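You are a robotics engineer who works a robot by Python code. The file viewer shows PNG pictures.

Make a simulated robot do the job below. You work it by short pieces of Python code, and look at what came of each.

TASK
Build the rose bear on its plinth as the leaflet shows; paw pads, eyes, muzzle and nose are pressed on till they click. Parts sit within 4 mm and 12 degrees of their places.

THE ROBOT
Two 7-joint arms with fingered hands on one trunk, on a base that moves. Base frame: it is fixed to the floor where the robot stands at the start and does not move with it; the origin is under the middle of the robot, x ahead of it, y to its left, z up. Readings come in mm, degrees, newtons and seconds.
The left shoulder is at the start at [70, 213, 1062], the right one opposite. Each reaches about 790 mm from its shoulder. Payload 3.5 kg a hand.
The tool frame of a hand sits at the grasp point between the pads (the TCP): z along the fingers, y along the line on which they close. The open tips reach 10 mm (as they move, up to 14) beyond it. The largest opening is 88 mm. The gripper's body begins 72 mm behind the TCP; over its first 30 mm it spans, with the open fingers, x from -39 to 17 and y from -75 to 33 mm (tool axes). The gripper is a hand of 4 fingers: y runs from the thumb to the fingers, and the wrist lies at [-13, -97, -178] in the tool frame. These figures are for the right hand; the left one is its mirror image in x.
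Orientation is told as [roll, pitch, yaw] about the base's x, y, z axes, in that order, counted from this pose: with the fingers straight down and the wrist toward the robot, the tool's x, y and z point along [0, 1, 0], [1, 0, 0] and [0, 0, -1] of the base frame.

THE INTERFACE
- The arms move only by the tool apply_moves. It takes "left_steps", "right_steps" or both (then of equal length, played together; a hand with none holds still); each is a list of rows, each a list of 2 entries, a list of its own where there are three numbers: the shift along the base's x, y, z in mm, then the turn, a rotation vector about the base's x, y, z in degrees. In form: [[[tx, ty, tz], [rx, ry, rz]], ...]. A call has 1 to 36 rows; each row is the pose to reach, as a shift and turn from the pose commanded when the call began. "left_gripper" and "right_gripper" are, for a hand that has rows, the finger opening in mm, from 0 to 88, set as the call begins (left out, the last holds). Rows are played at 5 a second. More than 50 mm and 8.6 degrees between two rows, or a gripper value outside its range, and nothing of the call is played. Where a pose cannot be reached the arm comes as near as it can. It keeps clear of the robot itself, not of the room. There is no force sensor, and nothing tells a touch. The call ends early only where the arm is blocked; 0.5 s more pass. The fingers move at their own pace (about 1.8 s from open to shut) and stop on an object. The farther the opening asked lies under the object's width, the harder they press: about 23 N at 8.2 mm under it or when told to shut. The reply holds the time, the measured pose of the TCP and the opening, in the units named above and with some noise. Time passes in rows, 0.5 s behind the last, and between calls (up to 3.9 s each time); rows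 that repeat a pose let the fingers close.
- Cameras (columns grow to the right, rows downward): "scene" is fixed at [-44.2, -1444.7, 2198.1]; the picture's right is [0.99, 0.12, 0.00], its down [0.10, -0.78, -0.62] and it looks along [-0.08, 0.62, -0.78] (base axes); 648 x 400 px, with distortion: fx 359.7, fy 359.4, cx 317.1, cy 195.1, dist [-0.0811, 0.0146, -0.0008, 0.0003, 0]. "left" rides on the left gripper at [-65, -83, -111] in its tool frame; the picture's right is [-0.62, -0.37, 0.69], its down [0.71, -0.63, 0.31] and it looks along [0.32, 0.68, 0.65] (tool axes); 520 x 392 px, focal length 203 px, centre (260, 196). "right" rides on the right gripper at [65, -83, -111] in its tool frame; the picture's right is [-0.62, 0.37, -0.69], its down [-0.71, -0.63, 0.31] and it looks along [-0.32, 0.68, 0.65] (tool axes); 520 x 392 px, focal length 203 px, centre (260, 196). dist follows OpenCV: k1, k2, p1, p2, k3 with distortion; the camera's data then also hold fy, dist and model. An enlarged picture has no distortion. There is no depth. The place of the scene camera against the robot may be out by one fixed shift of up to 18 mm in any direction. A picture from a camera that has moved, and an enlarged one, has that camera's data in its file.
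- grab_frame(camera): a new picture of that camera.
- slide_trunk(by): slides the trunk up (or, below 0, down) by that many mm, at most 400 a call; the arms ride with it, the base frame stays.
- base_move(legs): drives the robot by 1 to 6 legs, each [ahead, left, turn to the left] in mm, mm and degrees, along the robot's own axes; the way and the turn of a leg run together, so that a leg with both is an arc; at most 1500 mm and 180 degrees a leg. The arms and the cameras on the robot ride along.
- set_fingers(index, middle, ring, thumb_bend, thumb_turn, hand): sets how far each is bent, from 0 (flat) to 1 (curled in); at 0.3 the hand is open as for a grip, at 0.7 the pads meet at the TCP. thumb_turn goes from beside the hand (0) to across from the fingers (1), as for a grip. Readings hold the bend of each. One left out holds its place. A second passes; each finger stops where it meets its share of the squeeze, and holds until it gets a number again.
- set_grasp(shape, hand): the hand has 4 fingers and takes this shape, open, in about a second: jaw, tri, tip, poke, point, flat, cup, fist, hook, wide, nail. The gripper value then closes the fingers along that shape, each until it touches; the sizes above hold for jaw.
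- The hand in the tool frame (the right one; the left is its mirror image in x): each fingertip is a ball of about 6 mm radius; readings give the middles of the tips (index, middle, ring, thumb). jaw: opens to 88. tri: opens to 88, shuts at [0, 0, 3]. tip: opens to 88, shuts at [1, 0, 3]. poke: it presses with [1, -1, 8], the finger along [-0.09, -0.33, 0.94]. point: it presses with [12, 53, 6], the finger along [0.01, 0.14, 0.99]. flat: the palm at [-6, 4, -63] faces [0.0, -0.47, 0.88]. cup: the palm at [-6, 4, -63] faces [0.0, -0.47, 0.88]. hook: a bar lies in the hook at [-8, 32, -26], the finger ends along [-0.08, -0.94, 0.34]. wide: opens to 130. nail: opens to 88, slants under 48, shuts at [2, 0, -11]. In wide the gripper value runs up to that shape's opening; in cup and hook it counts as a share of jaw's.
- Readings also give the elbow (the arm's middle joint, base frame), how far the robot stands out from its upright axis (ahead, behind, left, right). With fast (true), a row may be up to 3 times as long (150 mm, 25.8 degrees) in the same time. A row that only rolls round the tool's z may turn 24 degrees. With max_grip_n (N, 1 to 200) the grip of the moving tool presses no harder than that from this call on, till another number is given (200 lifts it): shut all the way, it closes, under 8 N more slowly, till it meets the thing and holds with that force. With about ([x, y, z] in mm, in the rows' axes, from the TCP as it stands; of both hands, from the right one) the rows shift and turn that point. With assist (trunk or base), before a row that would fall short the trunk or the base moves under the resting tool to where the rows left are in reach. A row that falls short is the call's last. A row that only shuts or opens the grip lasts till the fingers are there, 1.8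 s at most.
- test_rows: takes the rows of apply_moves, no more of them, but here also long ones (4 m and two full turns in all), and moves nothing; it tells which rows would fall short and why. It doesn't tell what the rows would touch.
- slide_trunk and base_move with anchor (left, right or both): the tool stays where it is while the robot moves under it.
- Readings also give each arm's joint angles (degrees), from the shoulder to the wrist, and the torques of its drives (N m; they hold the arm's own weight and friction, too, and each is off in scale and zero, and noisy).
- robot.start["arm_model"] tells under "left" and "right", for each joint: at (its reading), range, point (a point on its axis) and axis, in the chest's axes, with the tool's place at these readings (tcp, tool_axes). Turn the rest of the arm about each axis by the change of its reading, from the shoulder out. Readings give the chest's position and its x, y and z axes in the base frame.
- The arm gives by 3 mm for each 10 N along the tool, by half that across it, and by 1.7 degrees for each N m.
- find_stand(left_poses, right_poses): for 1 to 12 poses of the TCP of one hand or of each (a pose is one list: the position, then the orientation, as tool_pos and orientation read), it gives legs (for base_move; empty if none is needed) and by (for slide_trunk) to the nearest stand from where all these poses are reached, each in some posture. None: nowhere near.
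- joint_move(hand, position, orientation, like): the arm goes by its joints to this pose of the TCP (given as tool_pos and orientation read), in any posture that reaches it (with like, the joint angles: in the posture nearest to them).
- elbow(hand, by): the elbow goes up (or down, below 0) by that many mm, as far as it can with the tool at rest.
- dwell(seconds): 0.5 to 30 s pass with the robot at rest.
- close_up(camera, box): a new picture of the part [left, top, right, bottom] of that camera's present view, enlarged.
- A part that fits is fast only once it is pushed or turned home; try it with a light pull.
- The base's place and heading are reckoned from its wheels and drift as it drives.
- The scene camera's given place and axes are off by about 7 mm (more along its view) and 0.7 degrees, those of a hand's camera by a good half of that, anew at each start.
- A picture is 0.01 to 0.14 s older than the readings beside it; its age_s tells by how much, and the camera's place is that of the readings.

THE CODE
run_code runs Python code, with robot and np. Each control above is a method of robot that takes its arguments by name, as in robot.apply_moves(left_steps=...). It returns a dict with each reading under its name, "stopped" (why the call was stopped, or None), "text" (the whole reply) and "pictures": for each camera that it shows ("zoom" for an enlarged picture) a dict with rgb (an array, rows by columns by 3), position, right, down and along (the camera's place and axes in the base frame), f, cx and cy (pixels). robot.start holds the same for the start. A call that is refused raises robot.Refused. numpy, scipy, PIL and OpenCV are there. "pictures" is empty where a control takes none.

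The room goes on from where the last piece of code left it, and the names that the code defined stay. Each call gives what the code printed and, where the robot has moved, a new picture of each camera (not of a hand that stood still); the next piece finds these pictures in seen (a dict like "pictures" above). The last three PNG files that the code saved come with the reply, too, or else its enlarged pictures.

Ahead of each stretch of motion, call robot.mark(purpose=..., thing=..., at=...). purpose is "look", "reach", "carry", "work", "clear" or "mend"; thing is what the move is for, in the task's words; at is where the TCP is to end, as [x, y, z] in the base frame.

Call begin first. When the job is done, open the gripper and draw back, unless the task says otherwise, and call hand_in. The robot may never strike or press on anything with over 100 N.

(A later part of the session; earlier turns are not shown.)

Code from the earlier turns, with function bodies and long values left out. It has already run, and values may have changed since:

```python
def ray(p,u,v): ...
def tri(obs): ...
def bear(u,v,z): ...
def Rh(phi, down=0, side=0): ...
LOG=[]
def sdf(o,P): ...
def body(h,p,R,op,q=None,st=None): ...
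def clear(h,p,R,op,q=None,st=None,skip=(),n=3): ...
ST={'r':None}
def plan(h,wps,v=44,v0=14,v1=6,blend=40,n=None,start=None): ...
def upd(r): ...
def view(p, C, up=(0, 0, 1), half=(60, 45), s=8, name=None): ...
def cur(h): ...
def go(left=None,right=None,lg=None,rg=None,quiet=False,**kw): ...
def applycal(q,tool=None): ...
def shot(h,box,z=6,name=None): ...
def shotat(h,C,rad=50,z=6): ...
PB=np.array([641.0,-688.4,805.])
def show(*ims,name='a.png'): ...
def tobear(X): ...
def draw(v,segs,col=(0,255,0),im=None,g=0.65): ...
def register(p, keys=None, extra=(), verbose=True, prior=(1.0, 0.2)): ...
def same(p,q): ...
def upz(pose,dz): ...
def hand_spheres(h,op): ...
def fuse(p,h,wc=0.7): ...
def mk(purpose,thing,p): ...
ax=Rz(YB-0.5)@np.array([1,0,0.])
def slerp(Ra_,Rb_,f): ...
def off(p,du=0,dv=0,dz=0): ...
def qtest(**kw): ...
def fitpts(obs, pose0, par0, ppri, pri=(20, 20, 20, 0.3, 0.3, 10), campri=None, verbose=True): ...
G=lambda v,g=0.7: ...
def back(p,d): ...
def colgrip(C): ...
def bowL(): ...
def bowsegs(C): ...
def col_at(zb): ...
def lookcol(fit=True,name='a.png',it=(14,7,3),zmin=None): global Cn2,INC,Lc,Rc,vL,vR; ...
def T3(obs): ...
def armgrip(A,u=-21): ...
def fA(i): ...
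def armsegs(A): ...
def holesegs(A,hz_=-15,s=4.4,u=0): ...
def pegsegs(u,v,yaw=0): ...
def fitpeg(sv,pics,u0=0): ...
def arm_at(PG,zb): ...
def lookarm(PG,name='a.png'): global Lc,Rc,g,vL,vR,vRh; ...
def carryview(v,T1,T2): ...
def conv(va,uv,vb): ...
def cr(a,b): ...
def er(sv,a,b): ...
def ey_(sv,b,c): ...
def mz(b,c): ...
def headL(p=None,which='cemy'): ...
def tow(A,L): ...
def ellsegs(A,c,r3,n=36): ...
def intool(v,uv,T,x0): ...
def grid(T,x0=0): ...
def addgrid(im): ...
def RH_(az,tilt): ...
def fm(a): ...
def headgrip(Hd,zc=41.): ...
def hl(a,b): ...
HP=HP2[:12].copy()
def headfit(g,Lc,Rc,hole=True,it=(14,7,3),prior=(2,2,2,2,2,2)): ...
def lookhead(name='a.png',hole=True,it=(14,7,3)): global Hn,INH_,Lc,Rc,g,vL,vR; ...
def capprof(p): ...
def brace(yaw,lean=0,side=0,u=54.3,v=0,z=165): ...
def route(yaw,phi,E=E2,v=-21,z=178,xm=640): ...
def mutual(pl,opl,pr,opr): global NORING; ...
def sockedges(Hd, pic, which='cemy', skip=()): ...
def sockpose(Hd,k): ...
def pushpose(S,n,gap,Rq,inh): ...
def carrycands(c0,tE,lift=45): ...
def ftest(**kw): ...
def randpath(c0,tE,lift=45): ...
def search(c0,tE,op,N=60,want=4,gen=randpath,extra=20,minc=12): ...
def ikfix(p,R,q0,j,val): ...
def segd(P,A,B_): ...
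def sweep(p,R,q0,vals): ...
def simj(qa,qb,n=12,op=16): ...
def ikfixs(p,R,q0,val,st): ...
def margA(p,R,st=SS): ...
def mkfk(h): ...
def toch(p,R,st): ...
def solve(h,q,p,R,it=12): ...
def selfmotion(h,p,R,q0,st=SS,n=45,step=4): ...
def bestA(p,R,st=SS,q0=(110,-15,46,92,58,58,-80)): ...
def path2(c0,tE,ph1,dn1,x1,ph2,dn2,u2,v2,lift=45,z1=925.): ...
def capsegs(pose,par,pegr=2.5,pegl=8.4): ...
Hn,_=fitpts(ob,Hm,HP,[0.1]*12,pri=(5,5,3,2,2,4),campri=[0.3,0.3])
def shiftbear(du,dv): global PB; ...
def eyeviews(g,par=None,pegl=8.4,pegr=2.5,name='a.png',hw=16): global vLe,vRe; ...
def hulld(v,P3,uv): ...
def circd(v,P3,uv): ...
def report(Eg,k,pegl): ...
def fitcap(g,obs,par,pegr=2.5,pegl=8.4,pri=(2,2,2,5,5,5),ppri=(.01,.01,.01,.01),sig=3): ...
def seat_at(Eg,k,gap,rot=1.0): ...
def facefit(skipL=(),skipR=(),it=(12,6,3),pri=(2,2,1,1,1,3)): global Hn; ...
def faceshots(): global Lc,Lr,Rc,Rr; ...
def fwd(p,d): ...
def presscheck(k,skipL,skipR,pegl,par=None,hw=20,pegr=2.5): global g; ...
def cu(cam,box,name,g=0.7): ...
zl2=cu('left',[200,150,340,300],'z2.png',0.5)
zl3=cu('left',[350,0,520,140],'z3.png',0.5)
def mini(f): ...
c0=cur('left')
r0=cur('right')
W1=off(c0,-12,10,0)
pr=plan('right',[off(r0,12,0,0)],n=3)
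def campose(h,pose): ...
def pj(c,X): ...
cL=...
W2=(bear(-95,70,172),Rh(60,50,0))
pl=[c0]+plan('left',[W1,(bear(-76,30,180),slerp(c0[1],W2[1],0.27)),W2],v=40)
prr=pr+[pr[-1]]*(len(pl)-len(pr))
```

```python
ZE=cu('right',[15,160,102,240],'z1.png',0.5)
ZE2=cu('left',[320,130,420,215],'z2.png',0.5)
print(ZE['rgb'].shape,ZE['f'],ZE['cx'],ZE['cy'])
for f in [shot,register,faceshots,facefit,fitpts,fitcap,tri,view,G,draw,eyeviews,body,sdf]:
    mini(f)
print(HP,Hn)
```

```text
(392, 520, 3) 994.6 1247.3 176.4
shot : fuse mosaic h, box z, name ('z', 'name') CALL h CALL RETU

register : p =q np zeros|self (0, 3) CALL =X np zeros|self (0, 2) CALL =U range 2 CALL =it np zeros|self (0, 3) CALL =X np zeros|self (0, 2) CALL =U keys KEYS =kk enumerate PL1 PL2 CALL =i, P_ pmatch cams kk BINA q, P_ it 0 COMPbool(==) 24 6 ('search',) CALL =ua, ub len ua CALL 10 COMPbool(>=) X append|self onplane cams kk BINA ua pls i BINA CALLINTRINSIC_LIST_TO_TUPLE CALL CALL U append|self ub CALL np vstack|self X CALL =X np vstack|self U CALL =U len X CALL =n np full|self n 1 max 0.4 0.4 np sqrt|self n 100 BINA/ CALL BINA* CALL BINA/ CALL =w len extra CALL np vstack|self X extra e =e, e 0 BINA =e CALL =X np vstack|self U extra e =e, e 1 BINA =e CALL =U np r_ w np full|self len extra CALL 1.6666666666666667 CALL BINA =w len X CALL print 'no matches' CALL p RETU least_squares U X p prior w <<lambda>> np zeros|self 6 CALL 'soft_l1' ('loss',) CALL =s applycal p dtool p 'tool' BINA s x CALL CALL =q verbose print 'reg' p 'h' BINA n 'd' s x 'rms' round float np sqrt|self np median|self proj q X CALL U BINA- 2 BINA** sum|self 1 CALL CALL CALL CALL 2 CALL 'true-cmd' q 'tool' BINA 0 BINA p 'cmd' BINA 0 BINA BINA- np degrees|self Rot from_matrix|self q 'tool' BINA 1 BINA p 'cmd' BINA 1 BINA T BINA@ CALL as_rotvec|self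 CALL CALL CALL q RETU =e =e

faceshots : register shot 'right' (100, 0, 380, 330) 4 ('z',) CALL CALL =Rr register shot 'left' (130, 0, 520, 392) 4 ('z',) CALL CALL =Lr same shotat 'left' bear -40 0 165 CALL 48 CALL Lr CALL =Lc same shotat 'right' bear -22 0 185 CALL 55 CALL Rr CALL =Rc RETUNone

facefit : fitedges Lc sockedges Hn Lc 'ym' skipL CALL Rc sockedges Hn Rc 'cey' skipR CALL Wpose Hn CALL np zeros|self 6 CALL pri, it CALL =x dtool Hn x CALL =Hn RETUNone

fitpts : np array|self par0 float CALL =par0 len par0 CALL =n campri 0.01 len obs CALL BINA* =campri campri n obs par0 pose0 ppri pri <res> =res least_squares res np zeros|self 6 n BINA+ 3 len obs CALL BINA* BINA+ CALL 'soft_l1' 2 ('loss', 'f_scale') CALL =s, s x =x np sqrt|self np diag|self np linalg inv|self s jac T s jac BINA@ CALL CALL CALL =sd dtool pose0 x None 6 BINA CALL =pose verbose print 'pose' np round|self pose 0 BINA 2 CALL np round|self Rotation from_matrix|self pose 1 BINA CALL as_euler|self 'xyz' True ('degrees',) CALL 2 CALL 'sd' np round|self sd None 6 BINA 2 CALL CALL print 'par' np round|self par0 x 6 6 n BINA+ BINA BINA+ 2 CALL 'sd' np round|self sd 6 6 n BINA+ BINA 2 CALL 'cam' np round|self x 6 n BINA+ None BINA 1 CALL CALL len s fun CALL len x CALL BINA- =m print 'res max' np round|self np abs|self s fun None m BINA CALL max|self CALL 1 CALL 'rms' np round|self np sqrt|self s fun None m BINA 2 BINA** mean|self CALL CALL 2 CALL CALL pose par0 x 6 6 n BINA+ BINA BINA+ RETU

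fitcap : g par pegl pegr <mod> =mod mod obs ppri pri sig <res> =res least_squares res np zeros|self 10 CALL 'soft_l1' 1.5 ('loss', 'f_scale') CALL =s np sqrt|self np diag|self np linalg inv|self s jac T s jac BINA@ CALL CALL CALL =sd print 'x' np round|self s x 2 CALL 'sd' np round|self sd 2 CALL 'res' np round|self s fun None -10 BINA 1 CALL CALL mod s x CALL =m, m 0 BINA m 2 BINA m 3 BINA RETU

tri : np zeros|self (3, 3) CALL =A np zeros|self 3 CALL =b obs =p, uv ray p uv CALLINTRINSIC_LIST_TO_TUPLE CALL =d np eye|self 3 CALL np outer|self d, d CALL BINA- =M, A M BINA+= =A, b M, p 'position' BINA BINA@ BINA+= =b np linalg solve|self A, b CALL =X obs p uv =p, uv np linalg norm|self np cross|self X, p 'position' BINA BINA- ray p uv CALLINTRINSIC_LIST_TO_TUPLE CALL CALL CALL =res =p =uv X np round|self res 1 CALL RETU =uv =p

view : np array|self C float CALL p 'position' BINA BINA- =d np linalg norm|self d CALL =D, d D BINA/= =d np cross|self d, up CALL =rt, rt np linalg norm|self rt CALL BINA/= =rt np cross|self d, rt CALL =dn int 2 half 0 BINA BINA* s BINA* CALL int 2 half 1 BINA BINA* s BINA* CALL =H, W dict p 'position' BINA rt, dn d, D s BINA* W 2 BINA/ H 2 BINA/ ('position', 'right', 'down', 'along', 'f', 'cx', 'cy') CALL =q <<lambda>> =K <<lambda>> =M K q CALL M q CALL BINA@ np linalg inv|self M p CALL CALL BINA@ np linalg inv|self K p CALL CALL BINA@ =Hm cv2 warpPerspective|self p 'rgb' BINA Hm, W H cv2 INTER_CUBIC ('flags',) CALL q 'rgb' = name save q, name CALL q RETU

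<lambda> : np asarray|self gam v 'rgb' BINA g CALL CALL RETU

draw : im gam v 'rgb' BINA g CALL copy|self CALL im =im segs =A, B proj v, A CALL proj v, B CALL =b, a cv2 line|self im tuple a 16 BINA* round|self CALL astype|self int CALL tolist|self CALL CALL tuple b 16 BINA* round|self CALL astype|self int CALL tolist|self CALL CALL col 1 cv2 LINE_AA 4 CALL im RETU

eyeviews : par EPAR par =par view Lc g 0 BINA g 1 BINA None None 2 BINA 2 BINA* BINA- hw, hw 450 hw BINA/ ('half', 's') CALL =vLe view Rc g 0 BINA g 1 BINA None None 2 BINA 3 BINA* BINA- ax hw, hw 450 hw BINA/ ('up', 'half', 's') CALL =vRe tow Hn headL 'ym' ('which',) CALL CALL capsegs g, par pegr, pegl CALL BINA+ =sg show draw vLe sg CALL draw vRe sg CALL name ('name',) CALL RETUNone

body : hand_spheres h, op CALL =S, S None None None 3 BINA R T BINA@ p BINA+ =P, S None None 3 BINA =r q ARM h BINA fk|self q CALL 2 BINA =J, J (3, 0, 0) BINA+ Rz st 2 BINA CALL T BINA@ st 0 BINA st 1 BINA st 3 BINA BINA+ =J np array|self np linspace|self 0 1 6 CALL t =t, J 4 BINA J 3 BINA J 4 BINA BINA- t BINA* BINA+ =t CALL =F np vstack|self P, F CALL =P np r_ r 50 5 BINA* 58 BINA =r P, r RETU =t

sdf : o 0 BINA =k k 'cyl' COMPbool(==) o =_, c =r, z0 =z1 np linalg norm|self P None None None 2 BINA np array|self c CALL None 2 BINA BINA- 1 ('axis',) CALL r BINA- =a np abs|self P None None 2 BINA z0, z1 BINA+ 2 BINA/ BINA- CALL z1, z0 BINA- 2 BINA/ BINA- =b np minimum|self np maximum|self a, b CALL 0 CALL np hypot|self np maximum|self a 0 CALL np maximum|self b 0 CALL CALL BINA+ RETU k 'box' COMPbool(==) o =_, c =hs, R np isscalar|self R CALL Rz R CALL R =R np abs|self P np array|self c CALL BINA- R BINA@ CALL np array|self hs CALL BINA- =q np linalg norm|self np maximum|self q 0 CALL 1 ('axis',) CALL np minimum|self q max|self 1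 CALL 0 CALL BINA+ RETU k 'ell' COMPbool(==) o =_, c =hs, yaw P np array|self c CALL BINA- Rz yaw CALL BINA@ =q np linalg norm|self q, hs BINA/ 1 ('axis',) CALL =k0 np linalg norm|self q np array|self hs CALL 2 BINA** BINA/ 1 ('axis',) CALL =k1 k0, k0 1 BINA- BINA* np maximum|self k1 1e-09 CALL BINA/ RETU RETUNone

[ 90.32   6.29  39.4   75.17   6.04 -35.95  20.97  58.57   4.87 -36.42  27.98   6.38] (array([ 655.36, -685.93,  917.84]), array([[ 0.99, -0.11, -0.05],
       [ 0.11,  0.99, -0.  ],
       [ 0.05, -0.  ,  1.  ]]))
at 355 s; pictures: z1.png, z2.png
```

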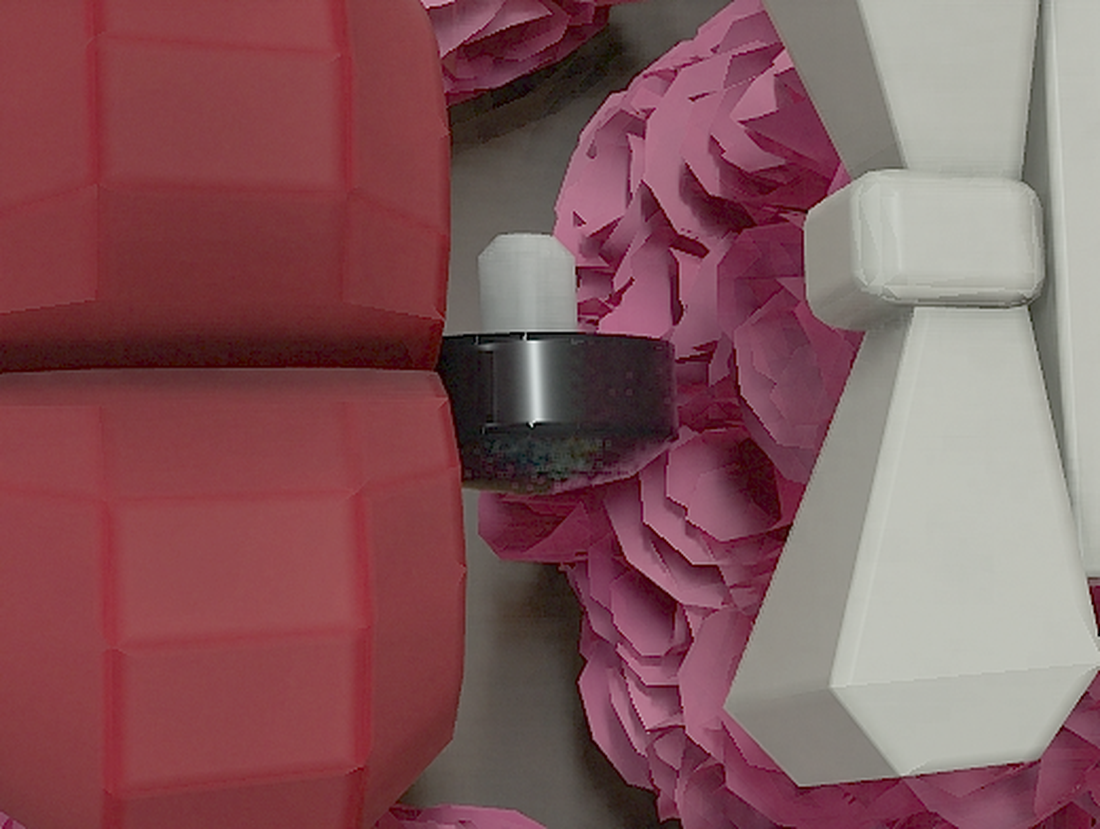

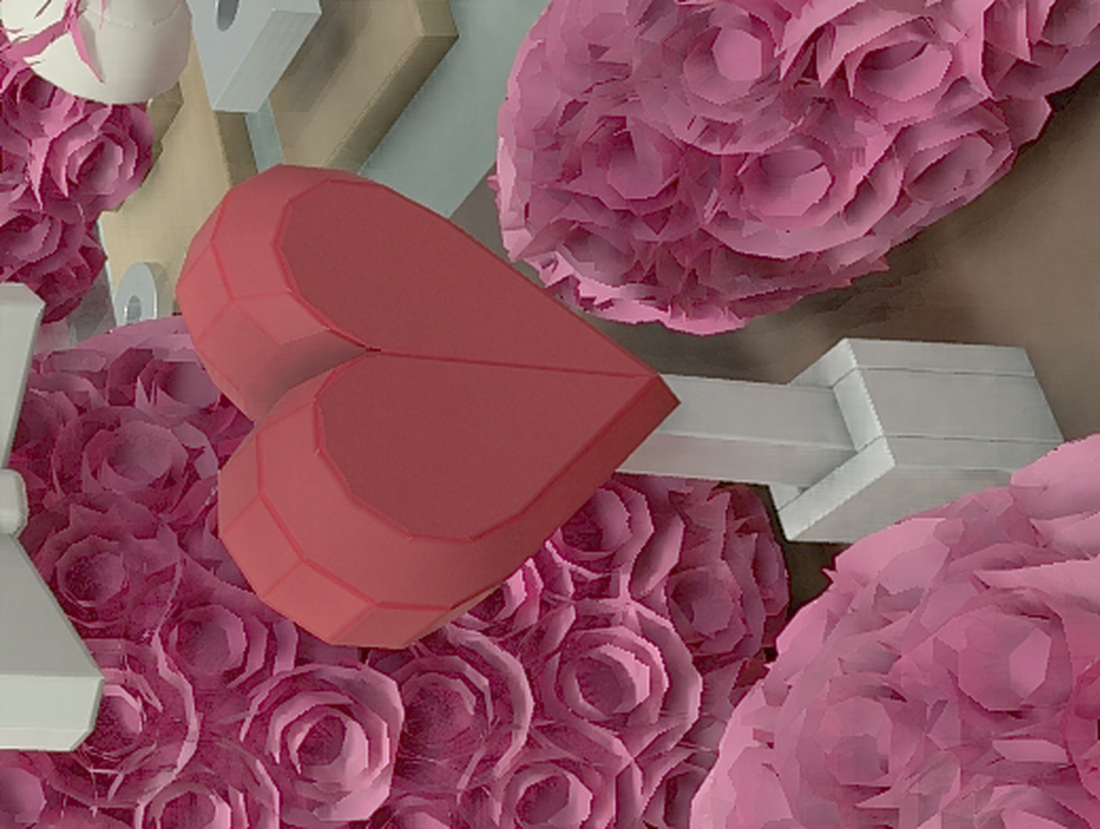

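```python
Rr=register(shot('right',(0,0,380,392),z=4))
Lr=register(shot('left',(200,0,520,392),z=4))
Rc=same(shotat('right',bear(-55,0,65),45),Rr)
Lc=same(shotat('left',bear(-60,0,65),60),Lr)
Lf=same(shot('left',(200,60,520,300),z=5),Lr)
Rf=same(shot('right',(0,50,260,350),z=5),Rr)
vR=view(Rc,bear(-55,0,65),up=ax,half=(36,30),s=15)
vL=view(Lf,bear(-60,0,80),half=(100,100),s=5)
show(G(vR),name='a.png'); show(G(vL),name='b.png')
print(tobear(Rr['position']),tobear(Lr['position']),ax)
```

```text
reg right 347 d [-0.15  1.8  -0.26 -0.02  0.05  0.15] rms 0.06 true-cmd [-3.    2.28 -1.16] [0.09 0.26 0.18]
reg left 315 d [-0.15  1.54 -0.1   0.06  0.1  -0.01] rms 0.07 true-cmd [-0.47  1.7  -1.13] [ 0.03 -0.07  0.1 ]
[-86.42 -29.77 263.08] [-243.88  113.05  192.82] [1.   0.09 0.  ]
at 355 s; pictures: a.png, b.png
```

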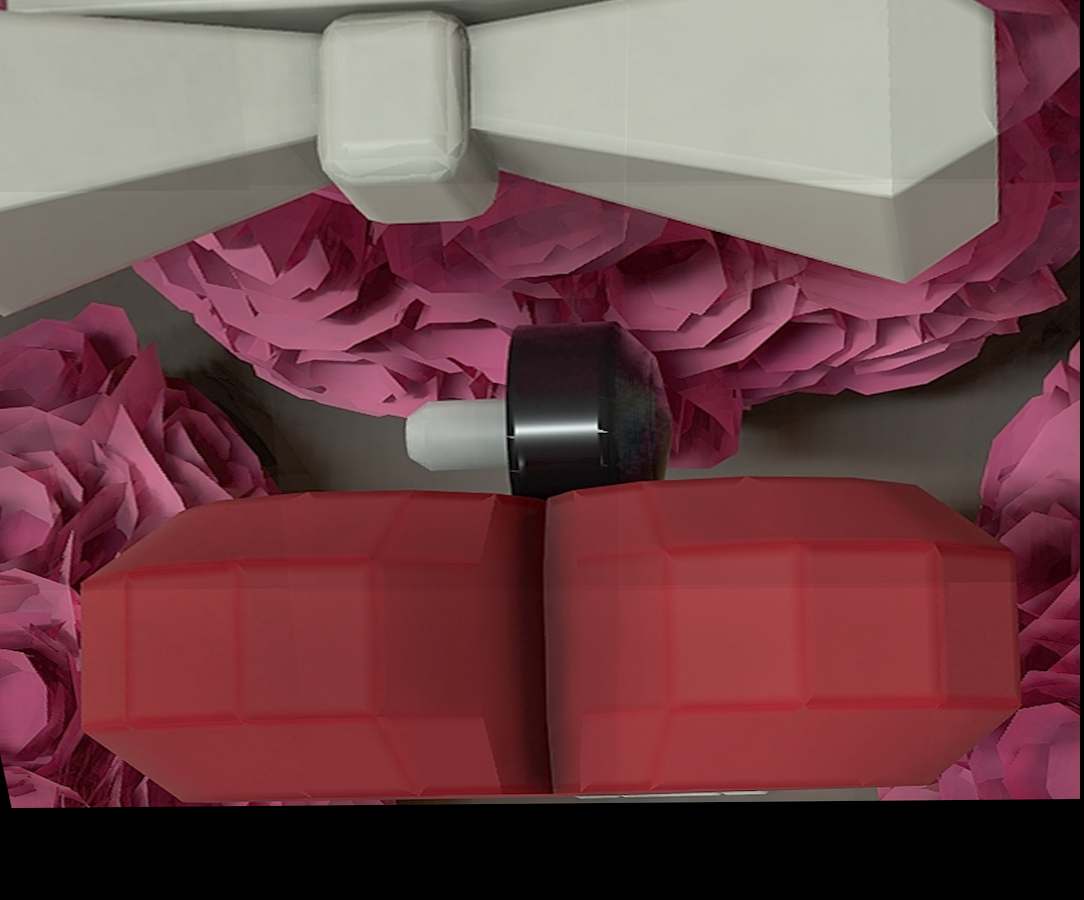

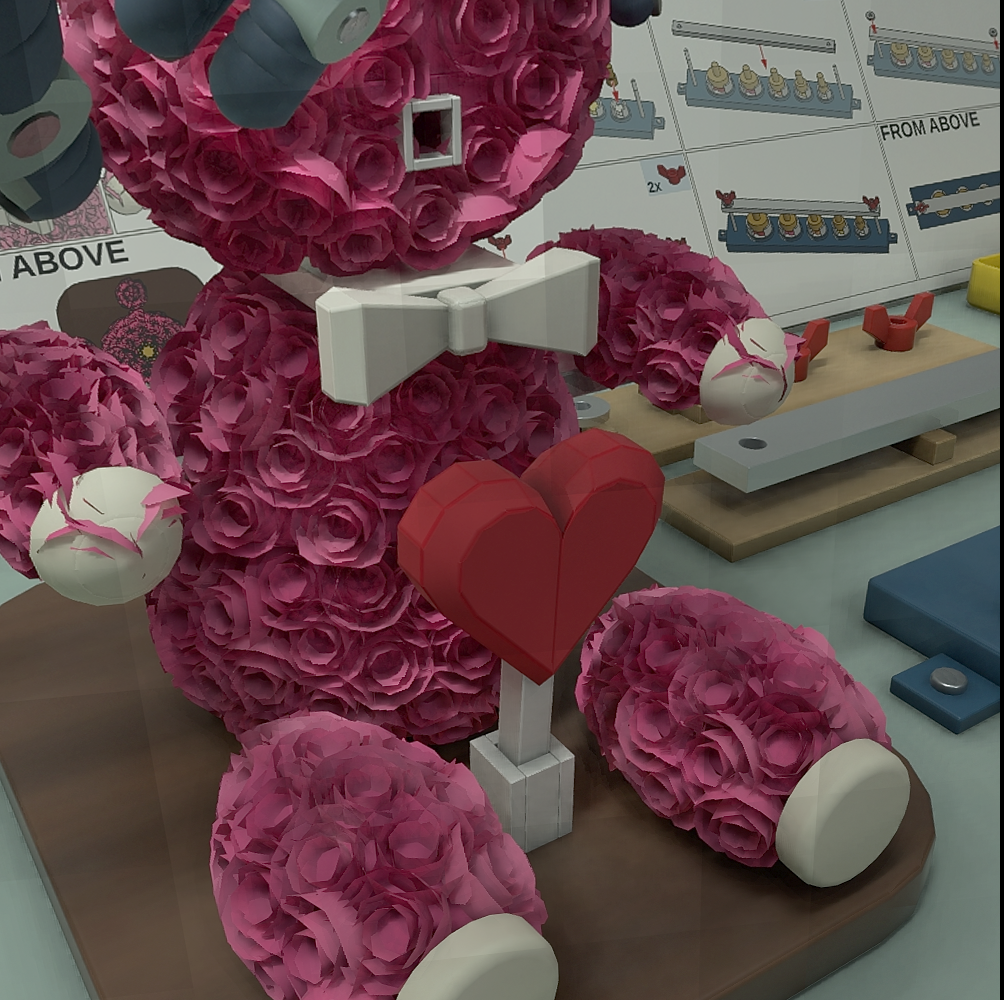

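```python
mini(fuse); mini(applycal); mini(same); mini(hand_spheres)
print({k:(v if k!='rgb' else v.shape) for k,v in zl3.items()})
print({k:(v if k!='rgb' else v.shape) for k,v in Lr.items()})
print(LOG[-2]['left_tool_pos'],LOG[-2]['left_orientation'],LOG[-2]['left_fingertips'],LOG[-2]['left_bend'])
```

```text
fuse : tomap toolof p, h CALL CALL =t1, R1_ meas h CALL =t2, R2_ CMD h BINA =t3, R3_ t1, t2 BINA+ wc, t3 BINA* BINA+ 2 wc BINA+ BINA/ =t meanR R1_, R2_ R3_ 1 1 0.15 wc BINA* CALL =R dict p CALL =q, t R q 'tool' = h, q 'h' = cur h CALL q 'cmd' = ST 'r' BINA 'time_s' BINA q 'time' = t1, R1_ q 'raw' = t, R q 'fused' = applycal q CALL RETU

applycal : q 'h' BINA =h, tool q 'tool' BINA =t, R dict q CALL =q, t R q 'tool' = CAL h BINA =c R Rot from_rotvec|self np radians|self c 3 None BINA CALL CALL as_matrix|self CALL BINA@ CAMR h BINA BINA@ =Rc q update|self t, R CAMP h BINA c None 3 BINA BINA+ BINA@ BINA+ Rc None None 0 BINA Rc None None 1 BINA Rc None None 2 BINA ('position', 'right', 'down', 'along') CALL q RETU

same : applycal p, q 'tool' BINA CALL RETU

hand_spheres : op 2 BINA/ 6 BINA+ =g, h 'left' COMPbool(==) 1 -1 =s =S op 88 COMPbool(<=) 3 2 op 88 BINA- 0.3 BINA* BINA- =zt max 0 36 g BINA- CALL =k (-5, 9, 23) =x x 23 COMPbool(==) NORING x 20 -30 9 x 30 -45 9 x 27 -65 11 x 15 -80 14 x 20 -30 9 2 BINA* BINA+ =pts x, g zt 6.3 x, g 3 BINA+ 0.4 k BINA* BINA+ zt 16 BINA- 0.1 k BINA* BINA+ 7.5 x 14 g 0.62 BINA* BINA+ 0.3 k BINA* BINA+ -36 8.5 x 22 g 0.3 BINA* BINA+ -50 9 x 27 -65 11 x 15 -80 14 =pts S, pts a b c d =a, b =c, d s, a BINA* b, c d =d =c =b =a BINA+= =S S 0 g zt 6.5 0 g 2 BINA+ 0.35 k BINA* BINA+ max 0 g 50 BINA- CALL 0.7 BINA* BINA- zt 18 BINA- max 0 g 50 BINA- CALL 0.4 BINA* BINA+ 8.5 0 18 g 0.42 BINA* BINA+ -31 9 0 20 g 0.3 BINA* BINA+ -49 12 s 2 BINA*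 -28 -72 18 s 9 BINA* -15 -92 26 s 12 BINA* -42 -108 32 s 13 BINA* -64 -134 40 s 13 BINA* -97 -178 45 BINA+= =S S append|self CAMP h BINA 19 CALLINTRINSIC_LIST_TO_TUPLE CALL np array|self S float CALL RETU =d =c =b =a

{'position': array([ 476.5, -645.7,  911. ]), 'right': array([ 0.64,  0.44, -0.63]), 'down': array([0.24, 0.67, 0.7 ]), 'along': array([ 0.73, -0.6 ,  0.32]), 'f': 568.4, 'cx': -208.0, 'cy': 548.8, 'age_s': 0.032, 'rgb': (392, 520, 3)}
{'position': array([ 396.66, -594.75,  989.3 ]), 'right': array([-0.1 ,  0.  , -0.99]), 'down': array([ 0.34,  0.94, -0.03]), 'along': array([ 0.94, -0.34, -0.09]), 'f': np.float64(812.0), 'cx': np.float64(241.0), 'cy': np.float64(784.0), 'age_s': 0.033, 'rgb': (1568, 1281, 3), 'tool': (array([ 548.42, -622.11,  967.36]), array([[ 0.61,  0.46,  0.64],
       [ 0.56, -0.83,  0.06],
       [ 0.56,  0.32, -0.77]])), 'h': 'left', 'cmd': (array([ 548.89, -623.81,  968.48]), array([[ 0.61,  0.46,  0.64],
       [ 0.56, -0.83,  0.06],
       [ 0.56,  0.32, -0.77]])), 'time': 355.2, 'raw': (array([ 547.55, -622.65,  967.11]), array([[ 0.61,  0.46,  0.64],
       [ 0.56, -0.83,  0.06],
       [ 0.56,  0.32, -0.76]])), 'fused': (array([ 548.58, -623.65,  967.46]), array([[ 0.61,  0.46,  0.64],
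       [ 0.56, -0.83,  0.06],
       [ 0.56,  0.32, -0.76]]))}
[597.8, -715.3, 975.6] [89.5, -0.6, -83.4] [[-7.9, 13.3, 4.2], [6.7, 14.8, 4.3], [20.6, -6.2, -47.0], [-0.4, -14.8, 2.5]] [0.62, 0.62, 0.95, 0.62, 1.0]
at 355 s; pictures: none, as the robot has not moved
```

```python
Fl=applycal(dict(F_left,h='left',cmd=c0,tool=c0),c0)
try:
    Fl=register(Fl)
except Exception as e: print(e)
Z3=applycal(dict(zl3,h='left',cmd=c0),Fl['tool'])
Z2=applycal(dict(zl2,h='left',cmd=c0),Fl['tool'])
s_=520/1100
X,res=tri([(Z3,(856*s_,652*s_)),(vR,(406,436))]); print('pegtip',tobear(X),res)
# heart features
X,res=tri([(Z3,(850*s_,257*s_)),(vL,(540,685))]); print('heart tip mid/front?',tobear(X),res)
X,res=tri([(Z3,(768*s_,281*s_)),(vL,(553,672))]); print('heart tip front',tobear(X),res)
X,res=tri([(Z3,(346*s_,679*s_)),(vL,(561,533)),(vR,(552,793))]); print('cleft front',tobear(X),res)
X,res=tri([(vL,(598,258)),(vR,(891,196))]); print('bow R top front',tobear(X),res)
X,res=tri([(vL,(588,356)),(vR,(905,282))]); print('bow R bot front',tobear(X),res)
vZ=view(Z3,bear(-60,0,60),half=(35,30),s=14); show(G(vZ),name='a.png')
vR2=view(Rf,bear(-55,0,65),up=ax,half=(100,40),s=6); show(G(vR2),name='b.png')
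```

```text
reg left 67 d [ 0.28  1.25 -0.9   0.26  0.09  0.07] rms 0.06 true-cmd [ 0.28  1.25 -0.9 ] [0.26 0.09 0.07]
pegtip [-52.16  11.11  54.92] [0. 0.]
heart tip mid/front? [-79.53   2.93  47.85] [0.2 0.2]
heart tip front [-79.47  -0.13  49.86] [0.3 0.3]
cleft front [-78.08  -2.55  80.35] [0.5 0.1 0.6]
bow R top front [-53.25 -25.99 123.95] [0.8 0.8]
bow R bot front [-52.57 -25.57 103.14] [0.2 0.2]
at 355 s; pictures: a.png, b.png
```

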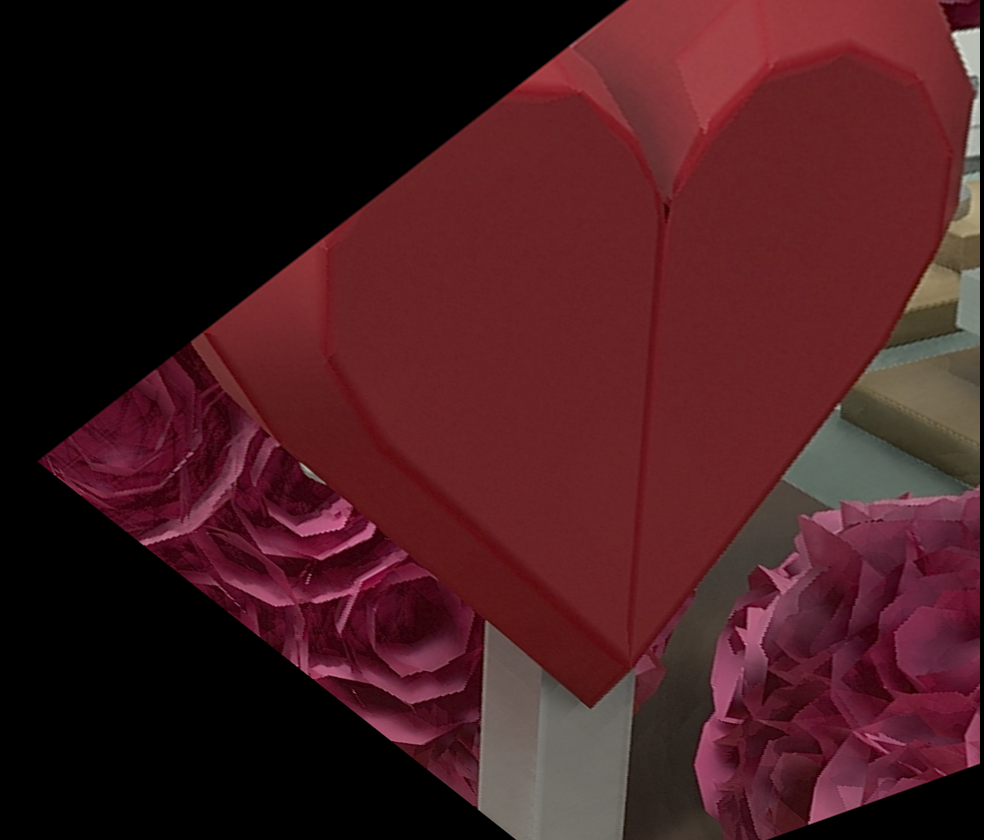

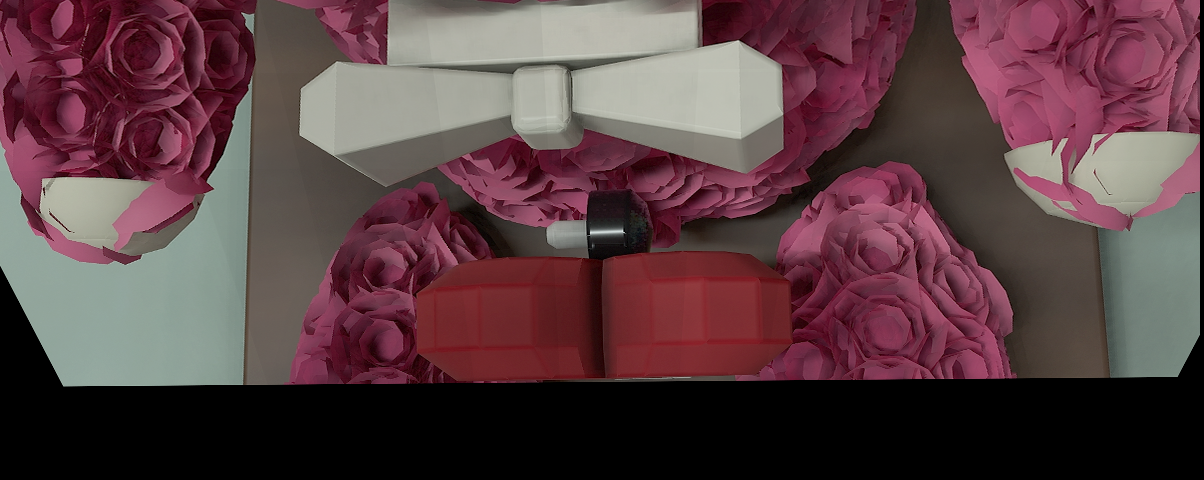

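```python
r0t=(r0[0],r0[1])
Fr=applycal(dict(F_right,h='right',cmd=r0t,tool=r0t),r0t); Fr=register(Fr)
tL=Fl['tool']
def intool(X,t=tL): return (np.asarray(X)-t[0])@t[1]
def onx(p,uv,x,t=tL):
    d=ray(p,*uv); o=p['position']; n=t[1][:,0]; s=((t[0]+n*x-o)@n)/(d@n); return intool(o+s*d,t)
for nm,uv,x in [('thumb dj',(231,294),7),('thumb tip',(320,348),-0.4),('mid dj',(336,555),13.2),('mid tip',(357,479),6.7),('ring dj',(132,376),27),('ring mj',(201,584),28),('mid mj',(193,698),14.5)]:
    print(nm,np.round(onx(Fr,(uv[0]/2,uv[1]/2),x),1))
s_=520/1100
for nm,uv,x in [('thumb dj',(585,540),-7.5),('idx dj',(510,262),-14.5),('idx mj',(392,174),-14.5)]:
    print('L',nm,np.round(onx(Z2,(uv[0]*s_,uv[1]*s_),x),1))
# heart outline on front plane
def onu(p,uv,u):
    d=ray(p,*uv); o=p['position']; s=((bear(u,0,0)-o)@ax)/(d@ax); return tobear(o+s*d)
print('front face')
for uv in [(630,662),(385,448),(328,360),(326,245),(520,98),(578,92),(630,140),(668,210),(706,130),(770,66),(848,44),(918,80),(950,152),(945,235)]: print(uv,np.round(onu(vZ,uv,-79.2),1))
print('mid outline front edge')
for uv in [(592,708),(270,435),(207,335),(970,95),(960,215),(890,345)]: print(uv,np.round(onu(vZ,uv,-74.5),1))
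print('vL')
for uv in [(553,672),(470,600),(458,565),(462,535),(480,507),(515,497),(545,508)]: print(uv,np.round(onu(vL,uv,-79.2),1))
for uv in [(540,685),(440,595),(422,555),(426,520),(450,492),(487,480),(660,470),(662,500),(645,555)]: print(uv,np.round(onu(vL,uv,-74.5),1))
for i in [-1,-2,-5,-10,-12,-14,-16,-20]:
    l=LOG[i]; print(l.get('left_shape'),l.get('left_opening'),l.get('left_bend'),l.get('left_fingertips'))
vh=view(Lc,bear(-69,0,62),half=(40,40),s=12); show(G(vh,0.55),name='a.png')
```

```text
reg right 281 d [-1.39 -0.41  1.34  0.31  0.07 -0.05] rms 0.06 true-cmd [-1.39 -0.41  1.34] [ 0.31  0.07 -0.05]
thumb dj [  7.  -21.2 -15. ]
thumb tip [ -0.4 -14.4   4.5]
mid dj [13.2 27.6 -4.5]
mid tip [ 6.7 15.6  5.4]
ring dj [ 27.   -2.6 -33. ]
ring mj [ 28.   21.4 -28.8]
mid mj [ 14.5  38.5 -26.8]
L thumb dj [ -7.5 -24.3 -14.5]
L idx dj [-14.5  18.8  -9.3]
L idx mj [-14.5  29.5 -26.6]
front face
(630, 662) [-79.2  -0.1  50.1]
(385, 448) [-79.2  17.1  69.1]
(328, 360) [-79.2  20.5  75.1]
(326, 245) [-79.2  20.3  81.8]
(520, 98) [-79.2   8.4  88.4]
(578, 92) [-79.2   4.7  88.3]
(630, 140) [-79.2   1.2  85.1]
(668, 210) [-79.2  -1.6  80.5]
(706, 130) [-79.2  -4.1  85.1]
(770, 66) [-79.2  -8.5  88.4]
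(848, 44) [-79.2 -14.2  89.1]
(918, 80) [-79.2 -19.9  86.3]
(950, 152) [-79.2 -23.1  81.3]
(945, 235) [-79.2 -23.4  75.7]
mid outline front edge
(592, 708) [-74.5  -0.2  44. ]
(270, 435) [-74.5  22.3  69.2]
(207, 335) [-74.5  25.7  76. ]
(970, 95) [-74.5 -28.7  83.3]
(960, 215) [-74.5 -28.9  75. ]
(890, 345) [-74.5 -23.7  66.3]
vL
(553, 672) [-79.2  -0.6  49.6]
(470, 600) [-79.2  18.3  72.8]
(458, 565) [-79.2  20.7  81. ]
(462, 535) [-79.2  19.7  86.9]
(480, 507) [-79.2  16.   91.5]
(515, 497) [-79.2   8.6  91.5]
(545, 508) [-79.2   2.1  87.4]
(540, 685) [-74.5  -0.7  43.4]
(440, 595) [-74.5  22.   72.6]
(422, 555) [-74.5  25.4  82.2]
(426, 520) [-74.5  24.4  89.1]
(450, 492) [-74.5  19.4  93.4]
(487, 480) [-74.5  11.7  93.7]
(660, 470) [-74.5 -28.6  85.4]
(662, 500) [-74.5 -29.7  78.3]
(645, 555) [-74.5 -26.2  66.5]
tri 15.8 [0.62, 0.62, 0.95, 0.62, 1.0] [[-7.9, 13.3, 4.2], [6.7, 14.8, 4.3], [20.6, -6.2, -47.0], [-0.4, -14.8, 2.5]]
tri 15.8 [0.62, 0.62, 0.95, 0.62, 1.0] [[-7.9, 13.3, 4.2], [6.7, 14.8, 4.3], [20.6, -6.2, -47.0], [-0.4, -14.8, 2.5]]
tri 3.1 [0.66, 0.69, 1.0, 0.67, 1.0] [[-8.8, 8.5, 4.4], [8.2, 7.1, 2.9], [20.6, -3.0, -54.8], [0.5, -9.9, 3.3]]
tri 85.1 [0.3, 0.29, 0.93, 0.34, 1.0] [[-8.0, 49.9, 2.2], [8.8, 52.6, 3.0], [21.9, -6.3, -43.8], [0.5, -51.3, 1.1]]
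wide 104.3 [0.3, 0.29, 0.32, 0.0, 1.0] [[-4.6, 52.9, -0.6], [9.3, 52.1, 1.9], [22.9, 49.2, 1.3], [-1.0, -61.1, -5.5]]
wide 103.0 [0.29, 0.29, 0.31, 0.0, 1.0] [[-4.6, 52.9, -0.6], [9.3, 52.1, 1.9], [23.2, 49.2, 0.4], [-0.7, -60.3, -5.0]]
wide 102.1 [0.29, 0.29, 0.32, 0.0, 1.0] [[-6.0, 53.2, 0.2], [9.3, 52.1, 1.9], [22.6, 48.1, 1.0], [-0.4, -61.5, -4.6]]
wide 127.5 [0.14, 0.16, 0.17, 0.0, 1.0] [[-5.2, 68.9, -11.1], [9.1, 69.1, -9.4], [24.7, 65.5, -10.8], [-0.3, -68.7, -10.7]]
at 355 s; pictures: a.png
```

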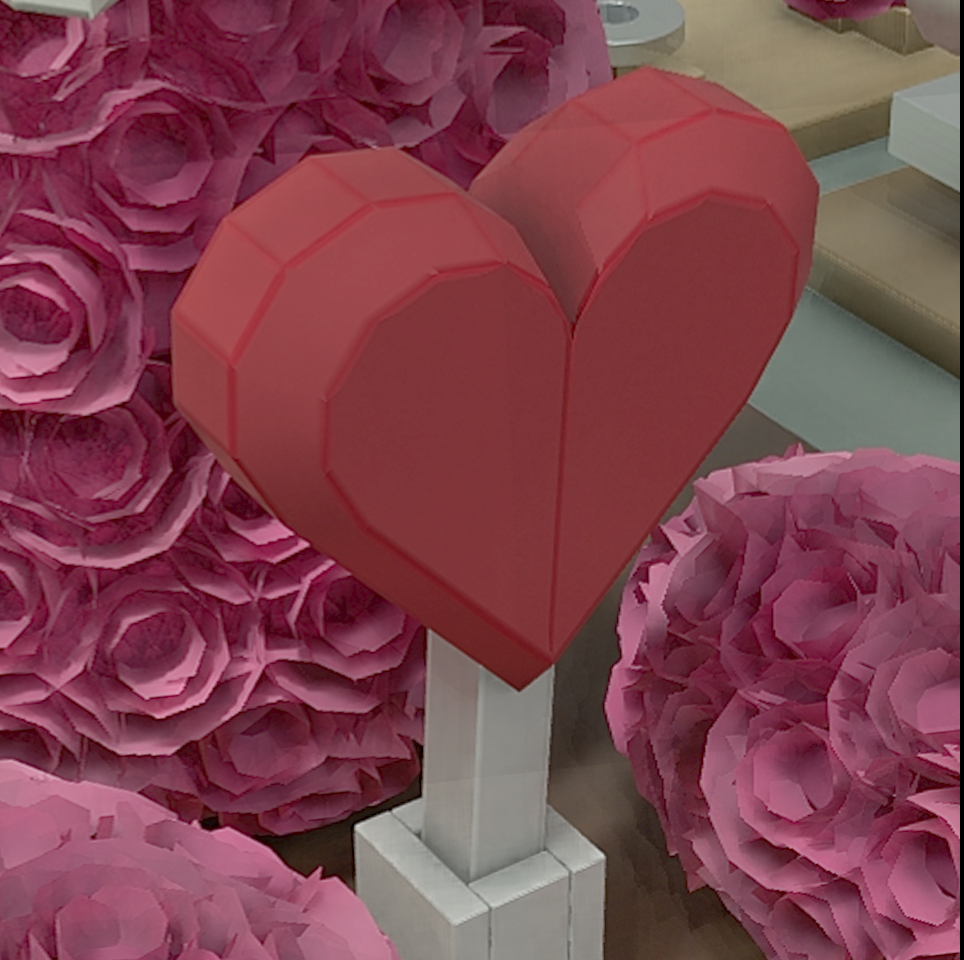

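```python
EYE=bear(-52.2,2.0,56.5)   # middle between peg end (v=11.1) and dome (v=-7.1)
Rx=Rh(87,8)
PIN=(EYE-Rx@np.array([0,0,3.5]),Rx)
I1=(bear(-108,42,108),Rh(85,20))
P1=off(PIN,-44,-3.5,0)
c1=cur('left')
pa=plan('left',[I1],v=40)
pb=plan('left',[off(P1,-8,0,12),P1],v=30,start=I1)
pc=plan('left',[off(PIN,0,-3.5,0)],v=14,start=P1)
print(len(pa),len(pb),len(pc),ftest(left=pa+pb+pc))
for p_ in pa[::2]+pb[::2]+pc[-1:]: print(np.round(tobear(p_[0]),1),clear('left',p_[0],p_[1],36,n=4),mutual(p_,36,cur('right'),88))
print(tobear(campose('left',I1)['position']),tobear(campose('left',PIN)['position']))
print(ST['r']['right_elbow'],ST['r']['left_elbow'])
# right hand to the heart
for lean in (30,40,50):
    Rg=Rh(-90,90-lean); HG=(bear(-69.5,-1.5,79)-Rg@np.array([0,0,3]),Rg)
    r1=cur('right')
    way=[off(r1,5,-40,75),(bear(-75,-60,225),slerp(r1[1],Rg,0.7)),back(HG,45),HG]
    pr_=plan('right',way,v=40)
    print(lean,len(pr_),qtest(right=pr_+[upz(HG,35),upz(HG,70)]),mutual(PIN,18,HG,60),min(clear('right',p_[0],p_[1],80)[0] for p_ in pr_[:-6]))
```

```text
9 5 4 (True, 'test: every row is in reach')
[-95.7  68.4 168.3] [(39.9, 'head', 6), (52.8, 'bow', 0), (57.0, 'armL', 18), (60.9, 'pad1', 0)] (64.6, 14, 27)
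[-99.2  61.  151.3] [(39.5, 'head', 6), (41.5, 'bow', 0), (44.0, 'armL', 18), (52.2, 'pad1', 0)] (68.7, 14, 27)
[-103.5   51.7  130.3] [(32.1, 'armL', 18), (34.7, 'bow', 6), (36.3, 'heart', 0), (41.7, 'pad1', 0)] (85.0, 13, 27)
[-107.    44.2  113. ] [(25.0, 'heart', 0), (29.6, 'armL', 18), (33.2, 'pad1', 18), (37.2, 'bow', 6)] (104.7, 13, 27)
[-108.   42.  108.] [(23.5, 'heart', 0), (30.7, 'armL', 18), (30.7, 'pad1', 18), (39.1, 'bow', 6)] (111.2, 13, 27)
[-107.9   33.1  100. ] [(20.9, 'heart', 0), (25.7, 'pad1', 18), (31.0, 'armL', 18), (34.1, 'pad2', 2)] (117.7, 13, 27)
[-107.5    1.5   71.5] [(14.1, 'pad1', 20), (14.8, 'pad2', 0), (17.6, 'heart', 6), (20.9, 'legR', 0)] (132.3, 6, 18)
[-99.7  -1.5  57. ] [(5.1, 'pad2', 1), (5.3, 'pad1', 19), (5.7, 'legR', 0), (9.2, 'legL', 18)] (135.0, 6, 18)
[-55.7  -1.5  57. ] [(-8.3, 'heart', 19), (2.7, 'pad1', 22), (2.9, 'legR', 1), (3.6, 'table', 27)] (110.5, 6, 18)
[-236.93  119.02   78.32] [-175.22   81.48    3.85]
[314.3, -752.7, 1203.3] [472.1, -276.3, 992.5]
30 15 (True, 'test: every row is in reach') (3.6, 7, 18) (18.4, 'earsR', 20)
40 15 (True, 'test: every row is in reach') (1.9, 13, 20) (18.9, 'earsR', 20)
50 16 (True, 'test: every row is in reach') (-2.5, 13, 20) (18.6, 'earsR', 20)
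at 355 s; pictures: scene
```

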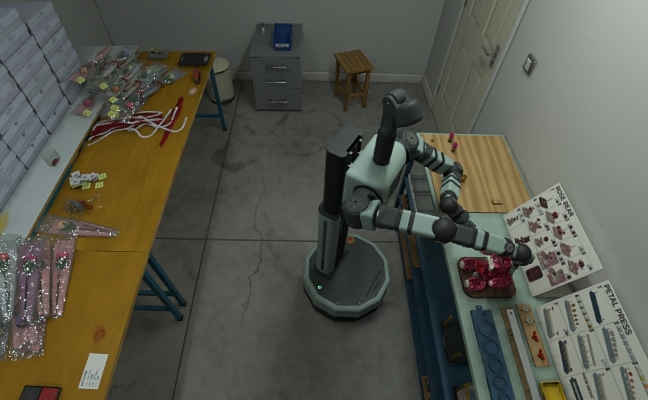

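```python
mk('mend','dropped eye',I1[0])
r=go(left=pa,lg=36,max_grip_n=5)
Lr=register(shot('left',(200,0,520,392),z=4))
Lc=same(shotat('left',bear(-55,0,58),35),Lr)
Rr=register(shot('right',(0,0,380,392),z=4))
Rc=same(shotat('right',bear(-55,0,65),45),Rr)
vL=view(Lc,bear(-55,3,57),half=(24,20),s=20)
vR=view(Rc,bear(-55,0,57),up=ax,half=(24,20),s=20)
show(G(vL,0.5),name='a.png'); show(G(vR),name='b.png')
```

```text
t 357.3 left [ 536.62 -653.6   905.3 ] [70.0, -5.0, -83.4] err [-1.93 -0.7   0.82] [-0.29 -0.11 -0.17] open 33.3 q [92, 12, 55, 115, 0, 89, -131] chest 1139.1
reg left 133 d [ 0.13  0.93 -0.7   0.05  0.11  0.03] rms 0.09 true-cmd [-1.32  0.73 -0.84] [-0.19 -0.02 -0.13]
reg right 345 d [-0.19  1.67 -0.2  -0.01  0.03  0.13] rms 0.06 true-cmd [-3.03  1.78 -0.93] [0.12 0.22 0.16]
at 357 s; pictures: scene, left, a.png, b.png
```

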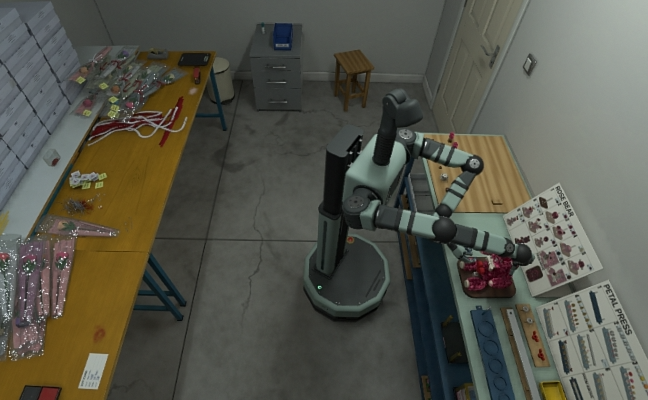

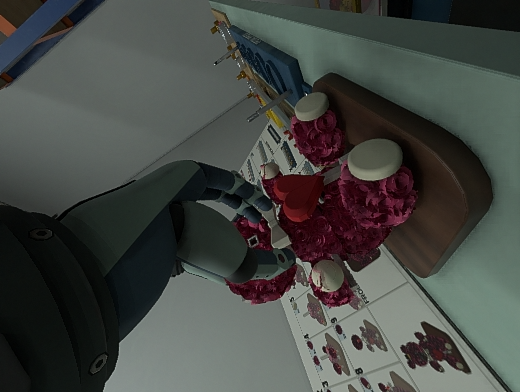

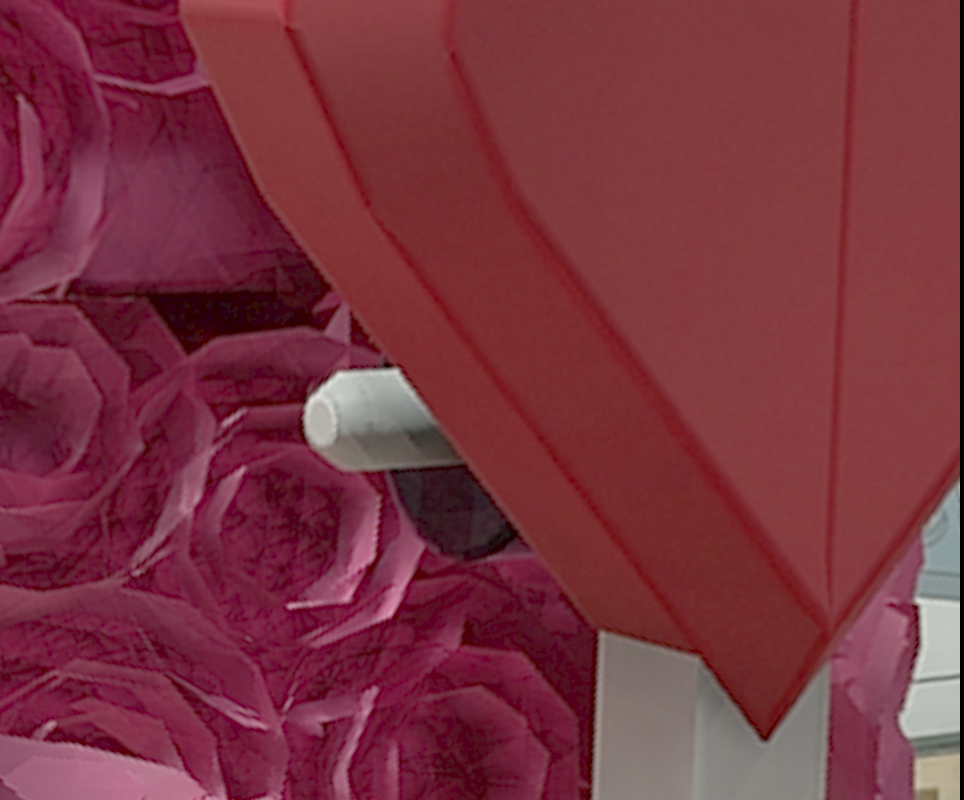

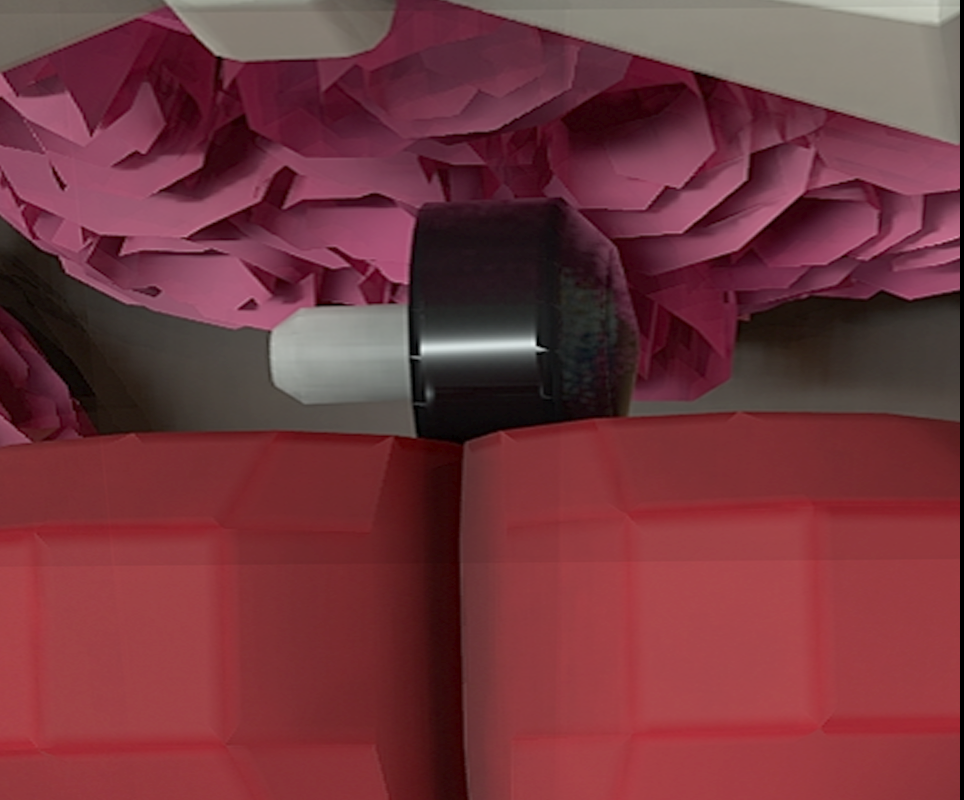

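```python
X,res=tri([(vL,(321,420)),(vR,(272,357))]); print('peg end',tobear(X),res)
PEND=X
def onz(p,uv,z):
    d=ray(p,*uv); o=p['position']; s=(PB[2]+z-o[2])/d[2]; return tobear(o+s*d)
zE=tobear(X)[2]
print('dome apex',onz(vR,(637,352),zE),'back rim',onz(vR,(490,200),zE+1),'peg mid',onz(vR,(400,355),zE))
mk('mend','dropped eye',I1[0])
r=upd(robot.set_grasp(shape='tip',hand='left')); NORING=True
print(r['left_fingertips'],r['left_bend'],r['left_opening'])
r=upd(robot.set_fingers(index=0.52,middle=0.0,ring=0.0,thumb_bend=0.53,hand='left'))
print(r['left_fingertips'],r['left_bend'],r['left_opening'],r['left_shape'])
z1=cu('left',[130,100,380,320],'z1.png',0.55)
z2=cu('scene',[440,240,520,300],'z2.png',0.55)
```

```text
peg end [-52.45  10.75  56.2 ] [0. 0.]
dome apex [-52.62  -7.82  56.2 ] back rim [-44.87  -0.54  57.2 ] peg mid [-52.49   4.19  56.2 ]
[[-0.2, 48.6, 2.0], [8.4, -3.3, -37.6], [20.6, -6.2, -47.0], [-0.4, -50.0, 0.9]] [0.31, 0.91, 0.95, 0.33, 0.98] 78.3
[[-6.4, 37.5, 5.5], [8.7, -0.1, -33.0], [22.4, -5.8, -41.4], [-2.4, -45.1, 3.2]] [0.41, 0.88, 0.91, 0.35, 0.98] 66.0 fingers
at 360 s; pictures: scene, left, z1.png, z2.png
```

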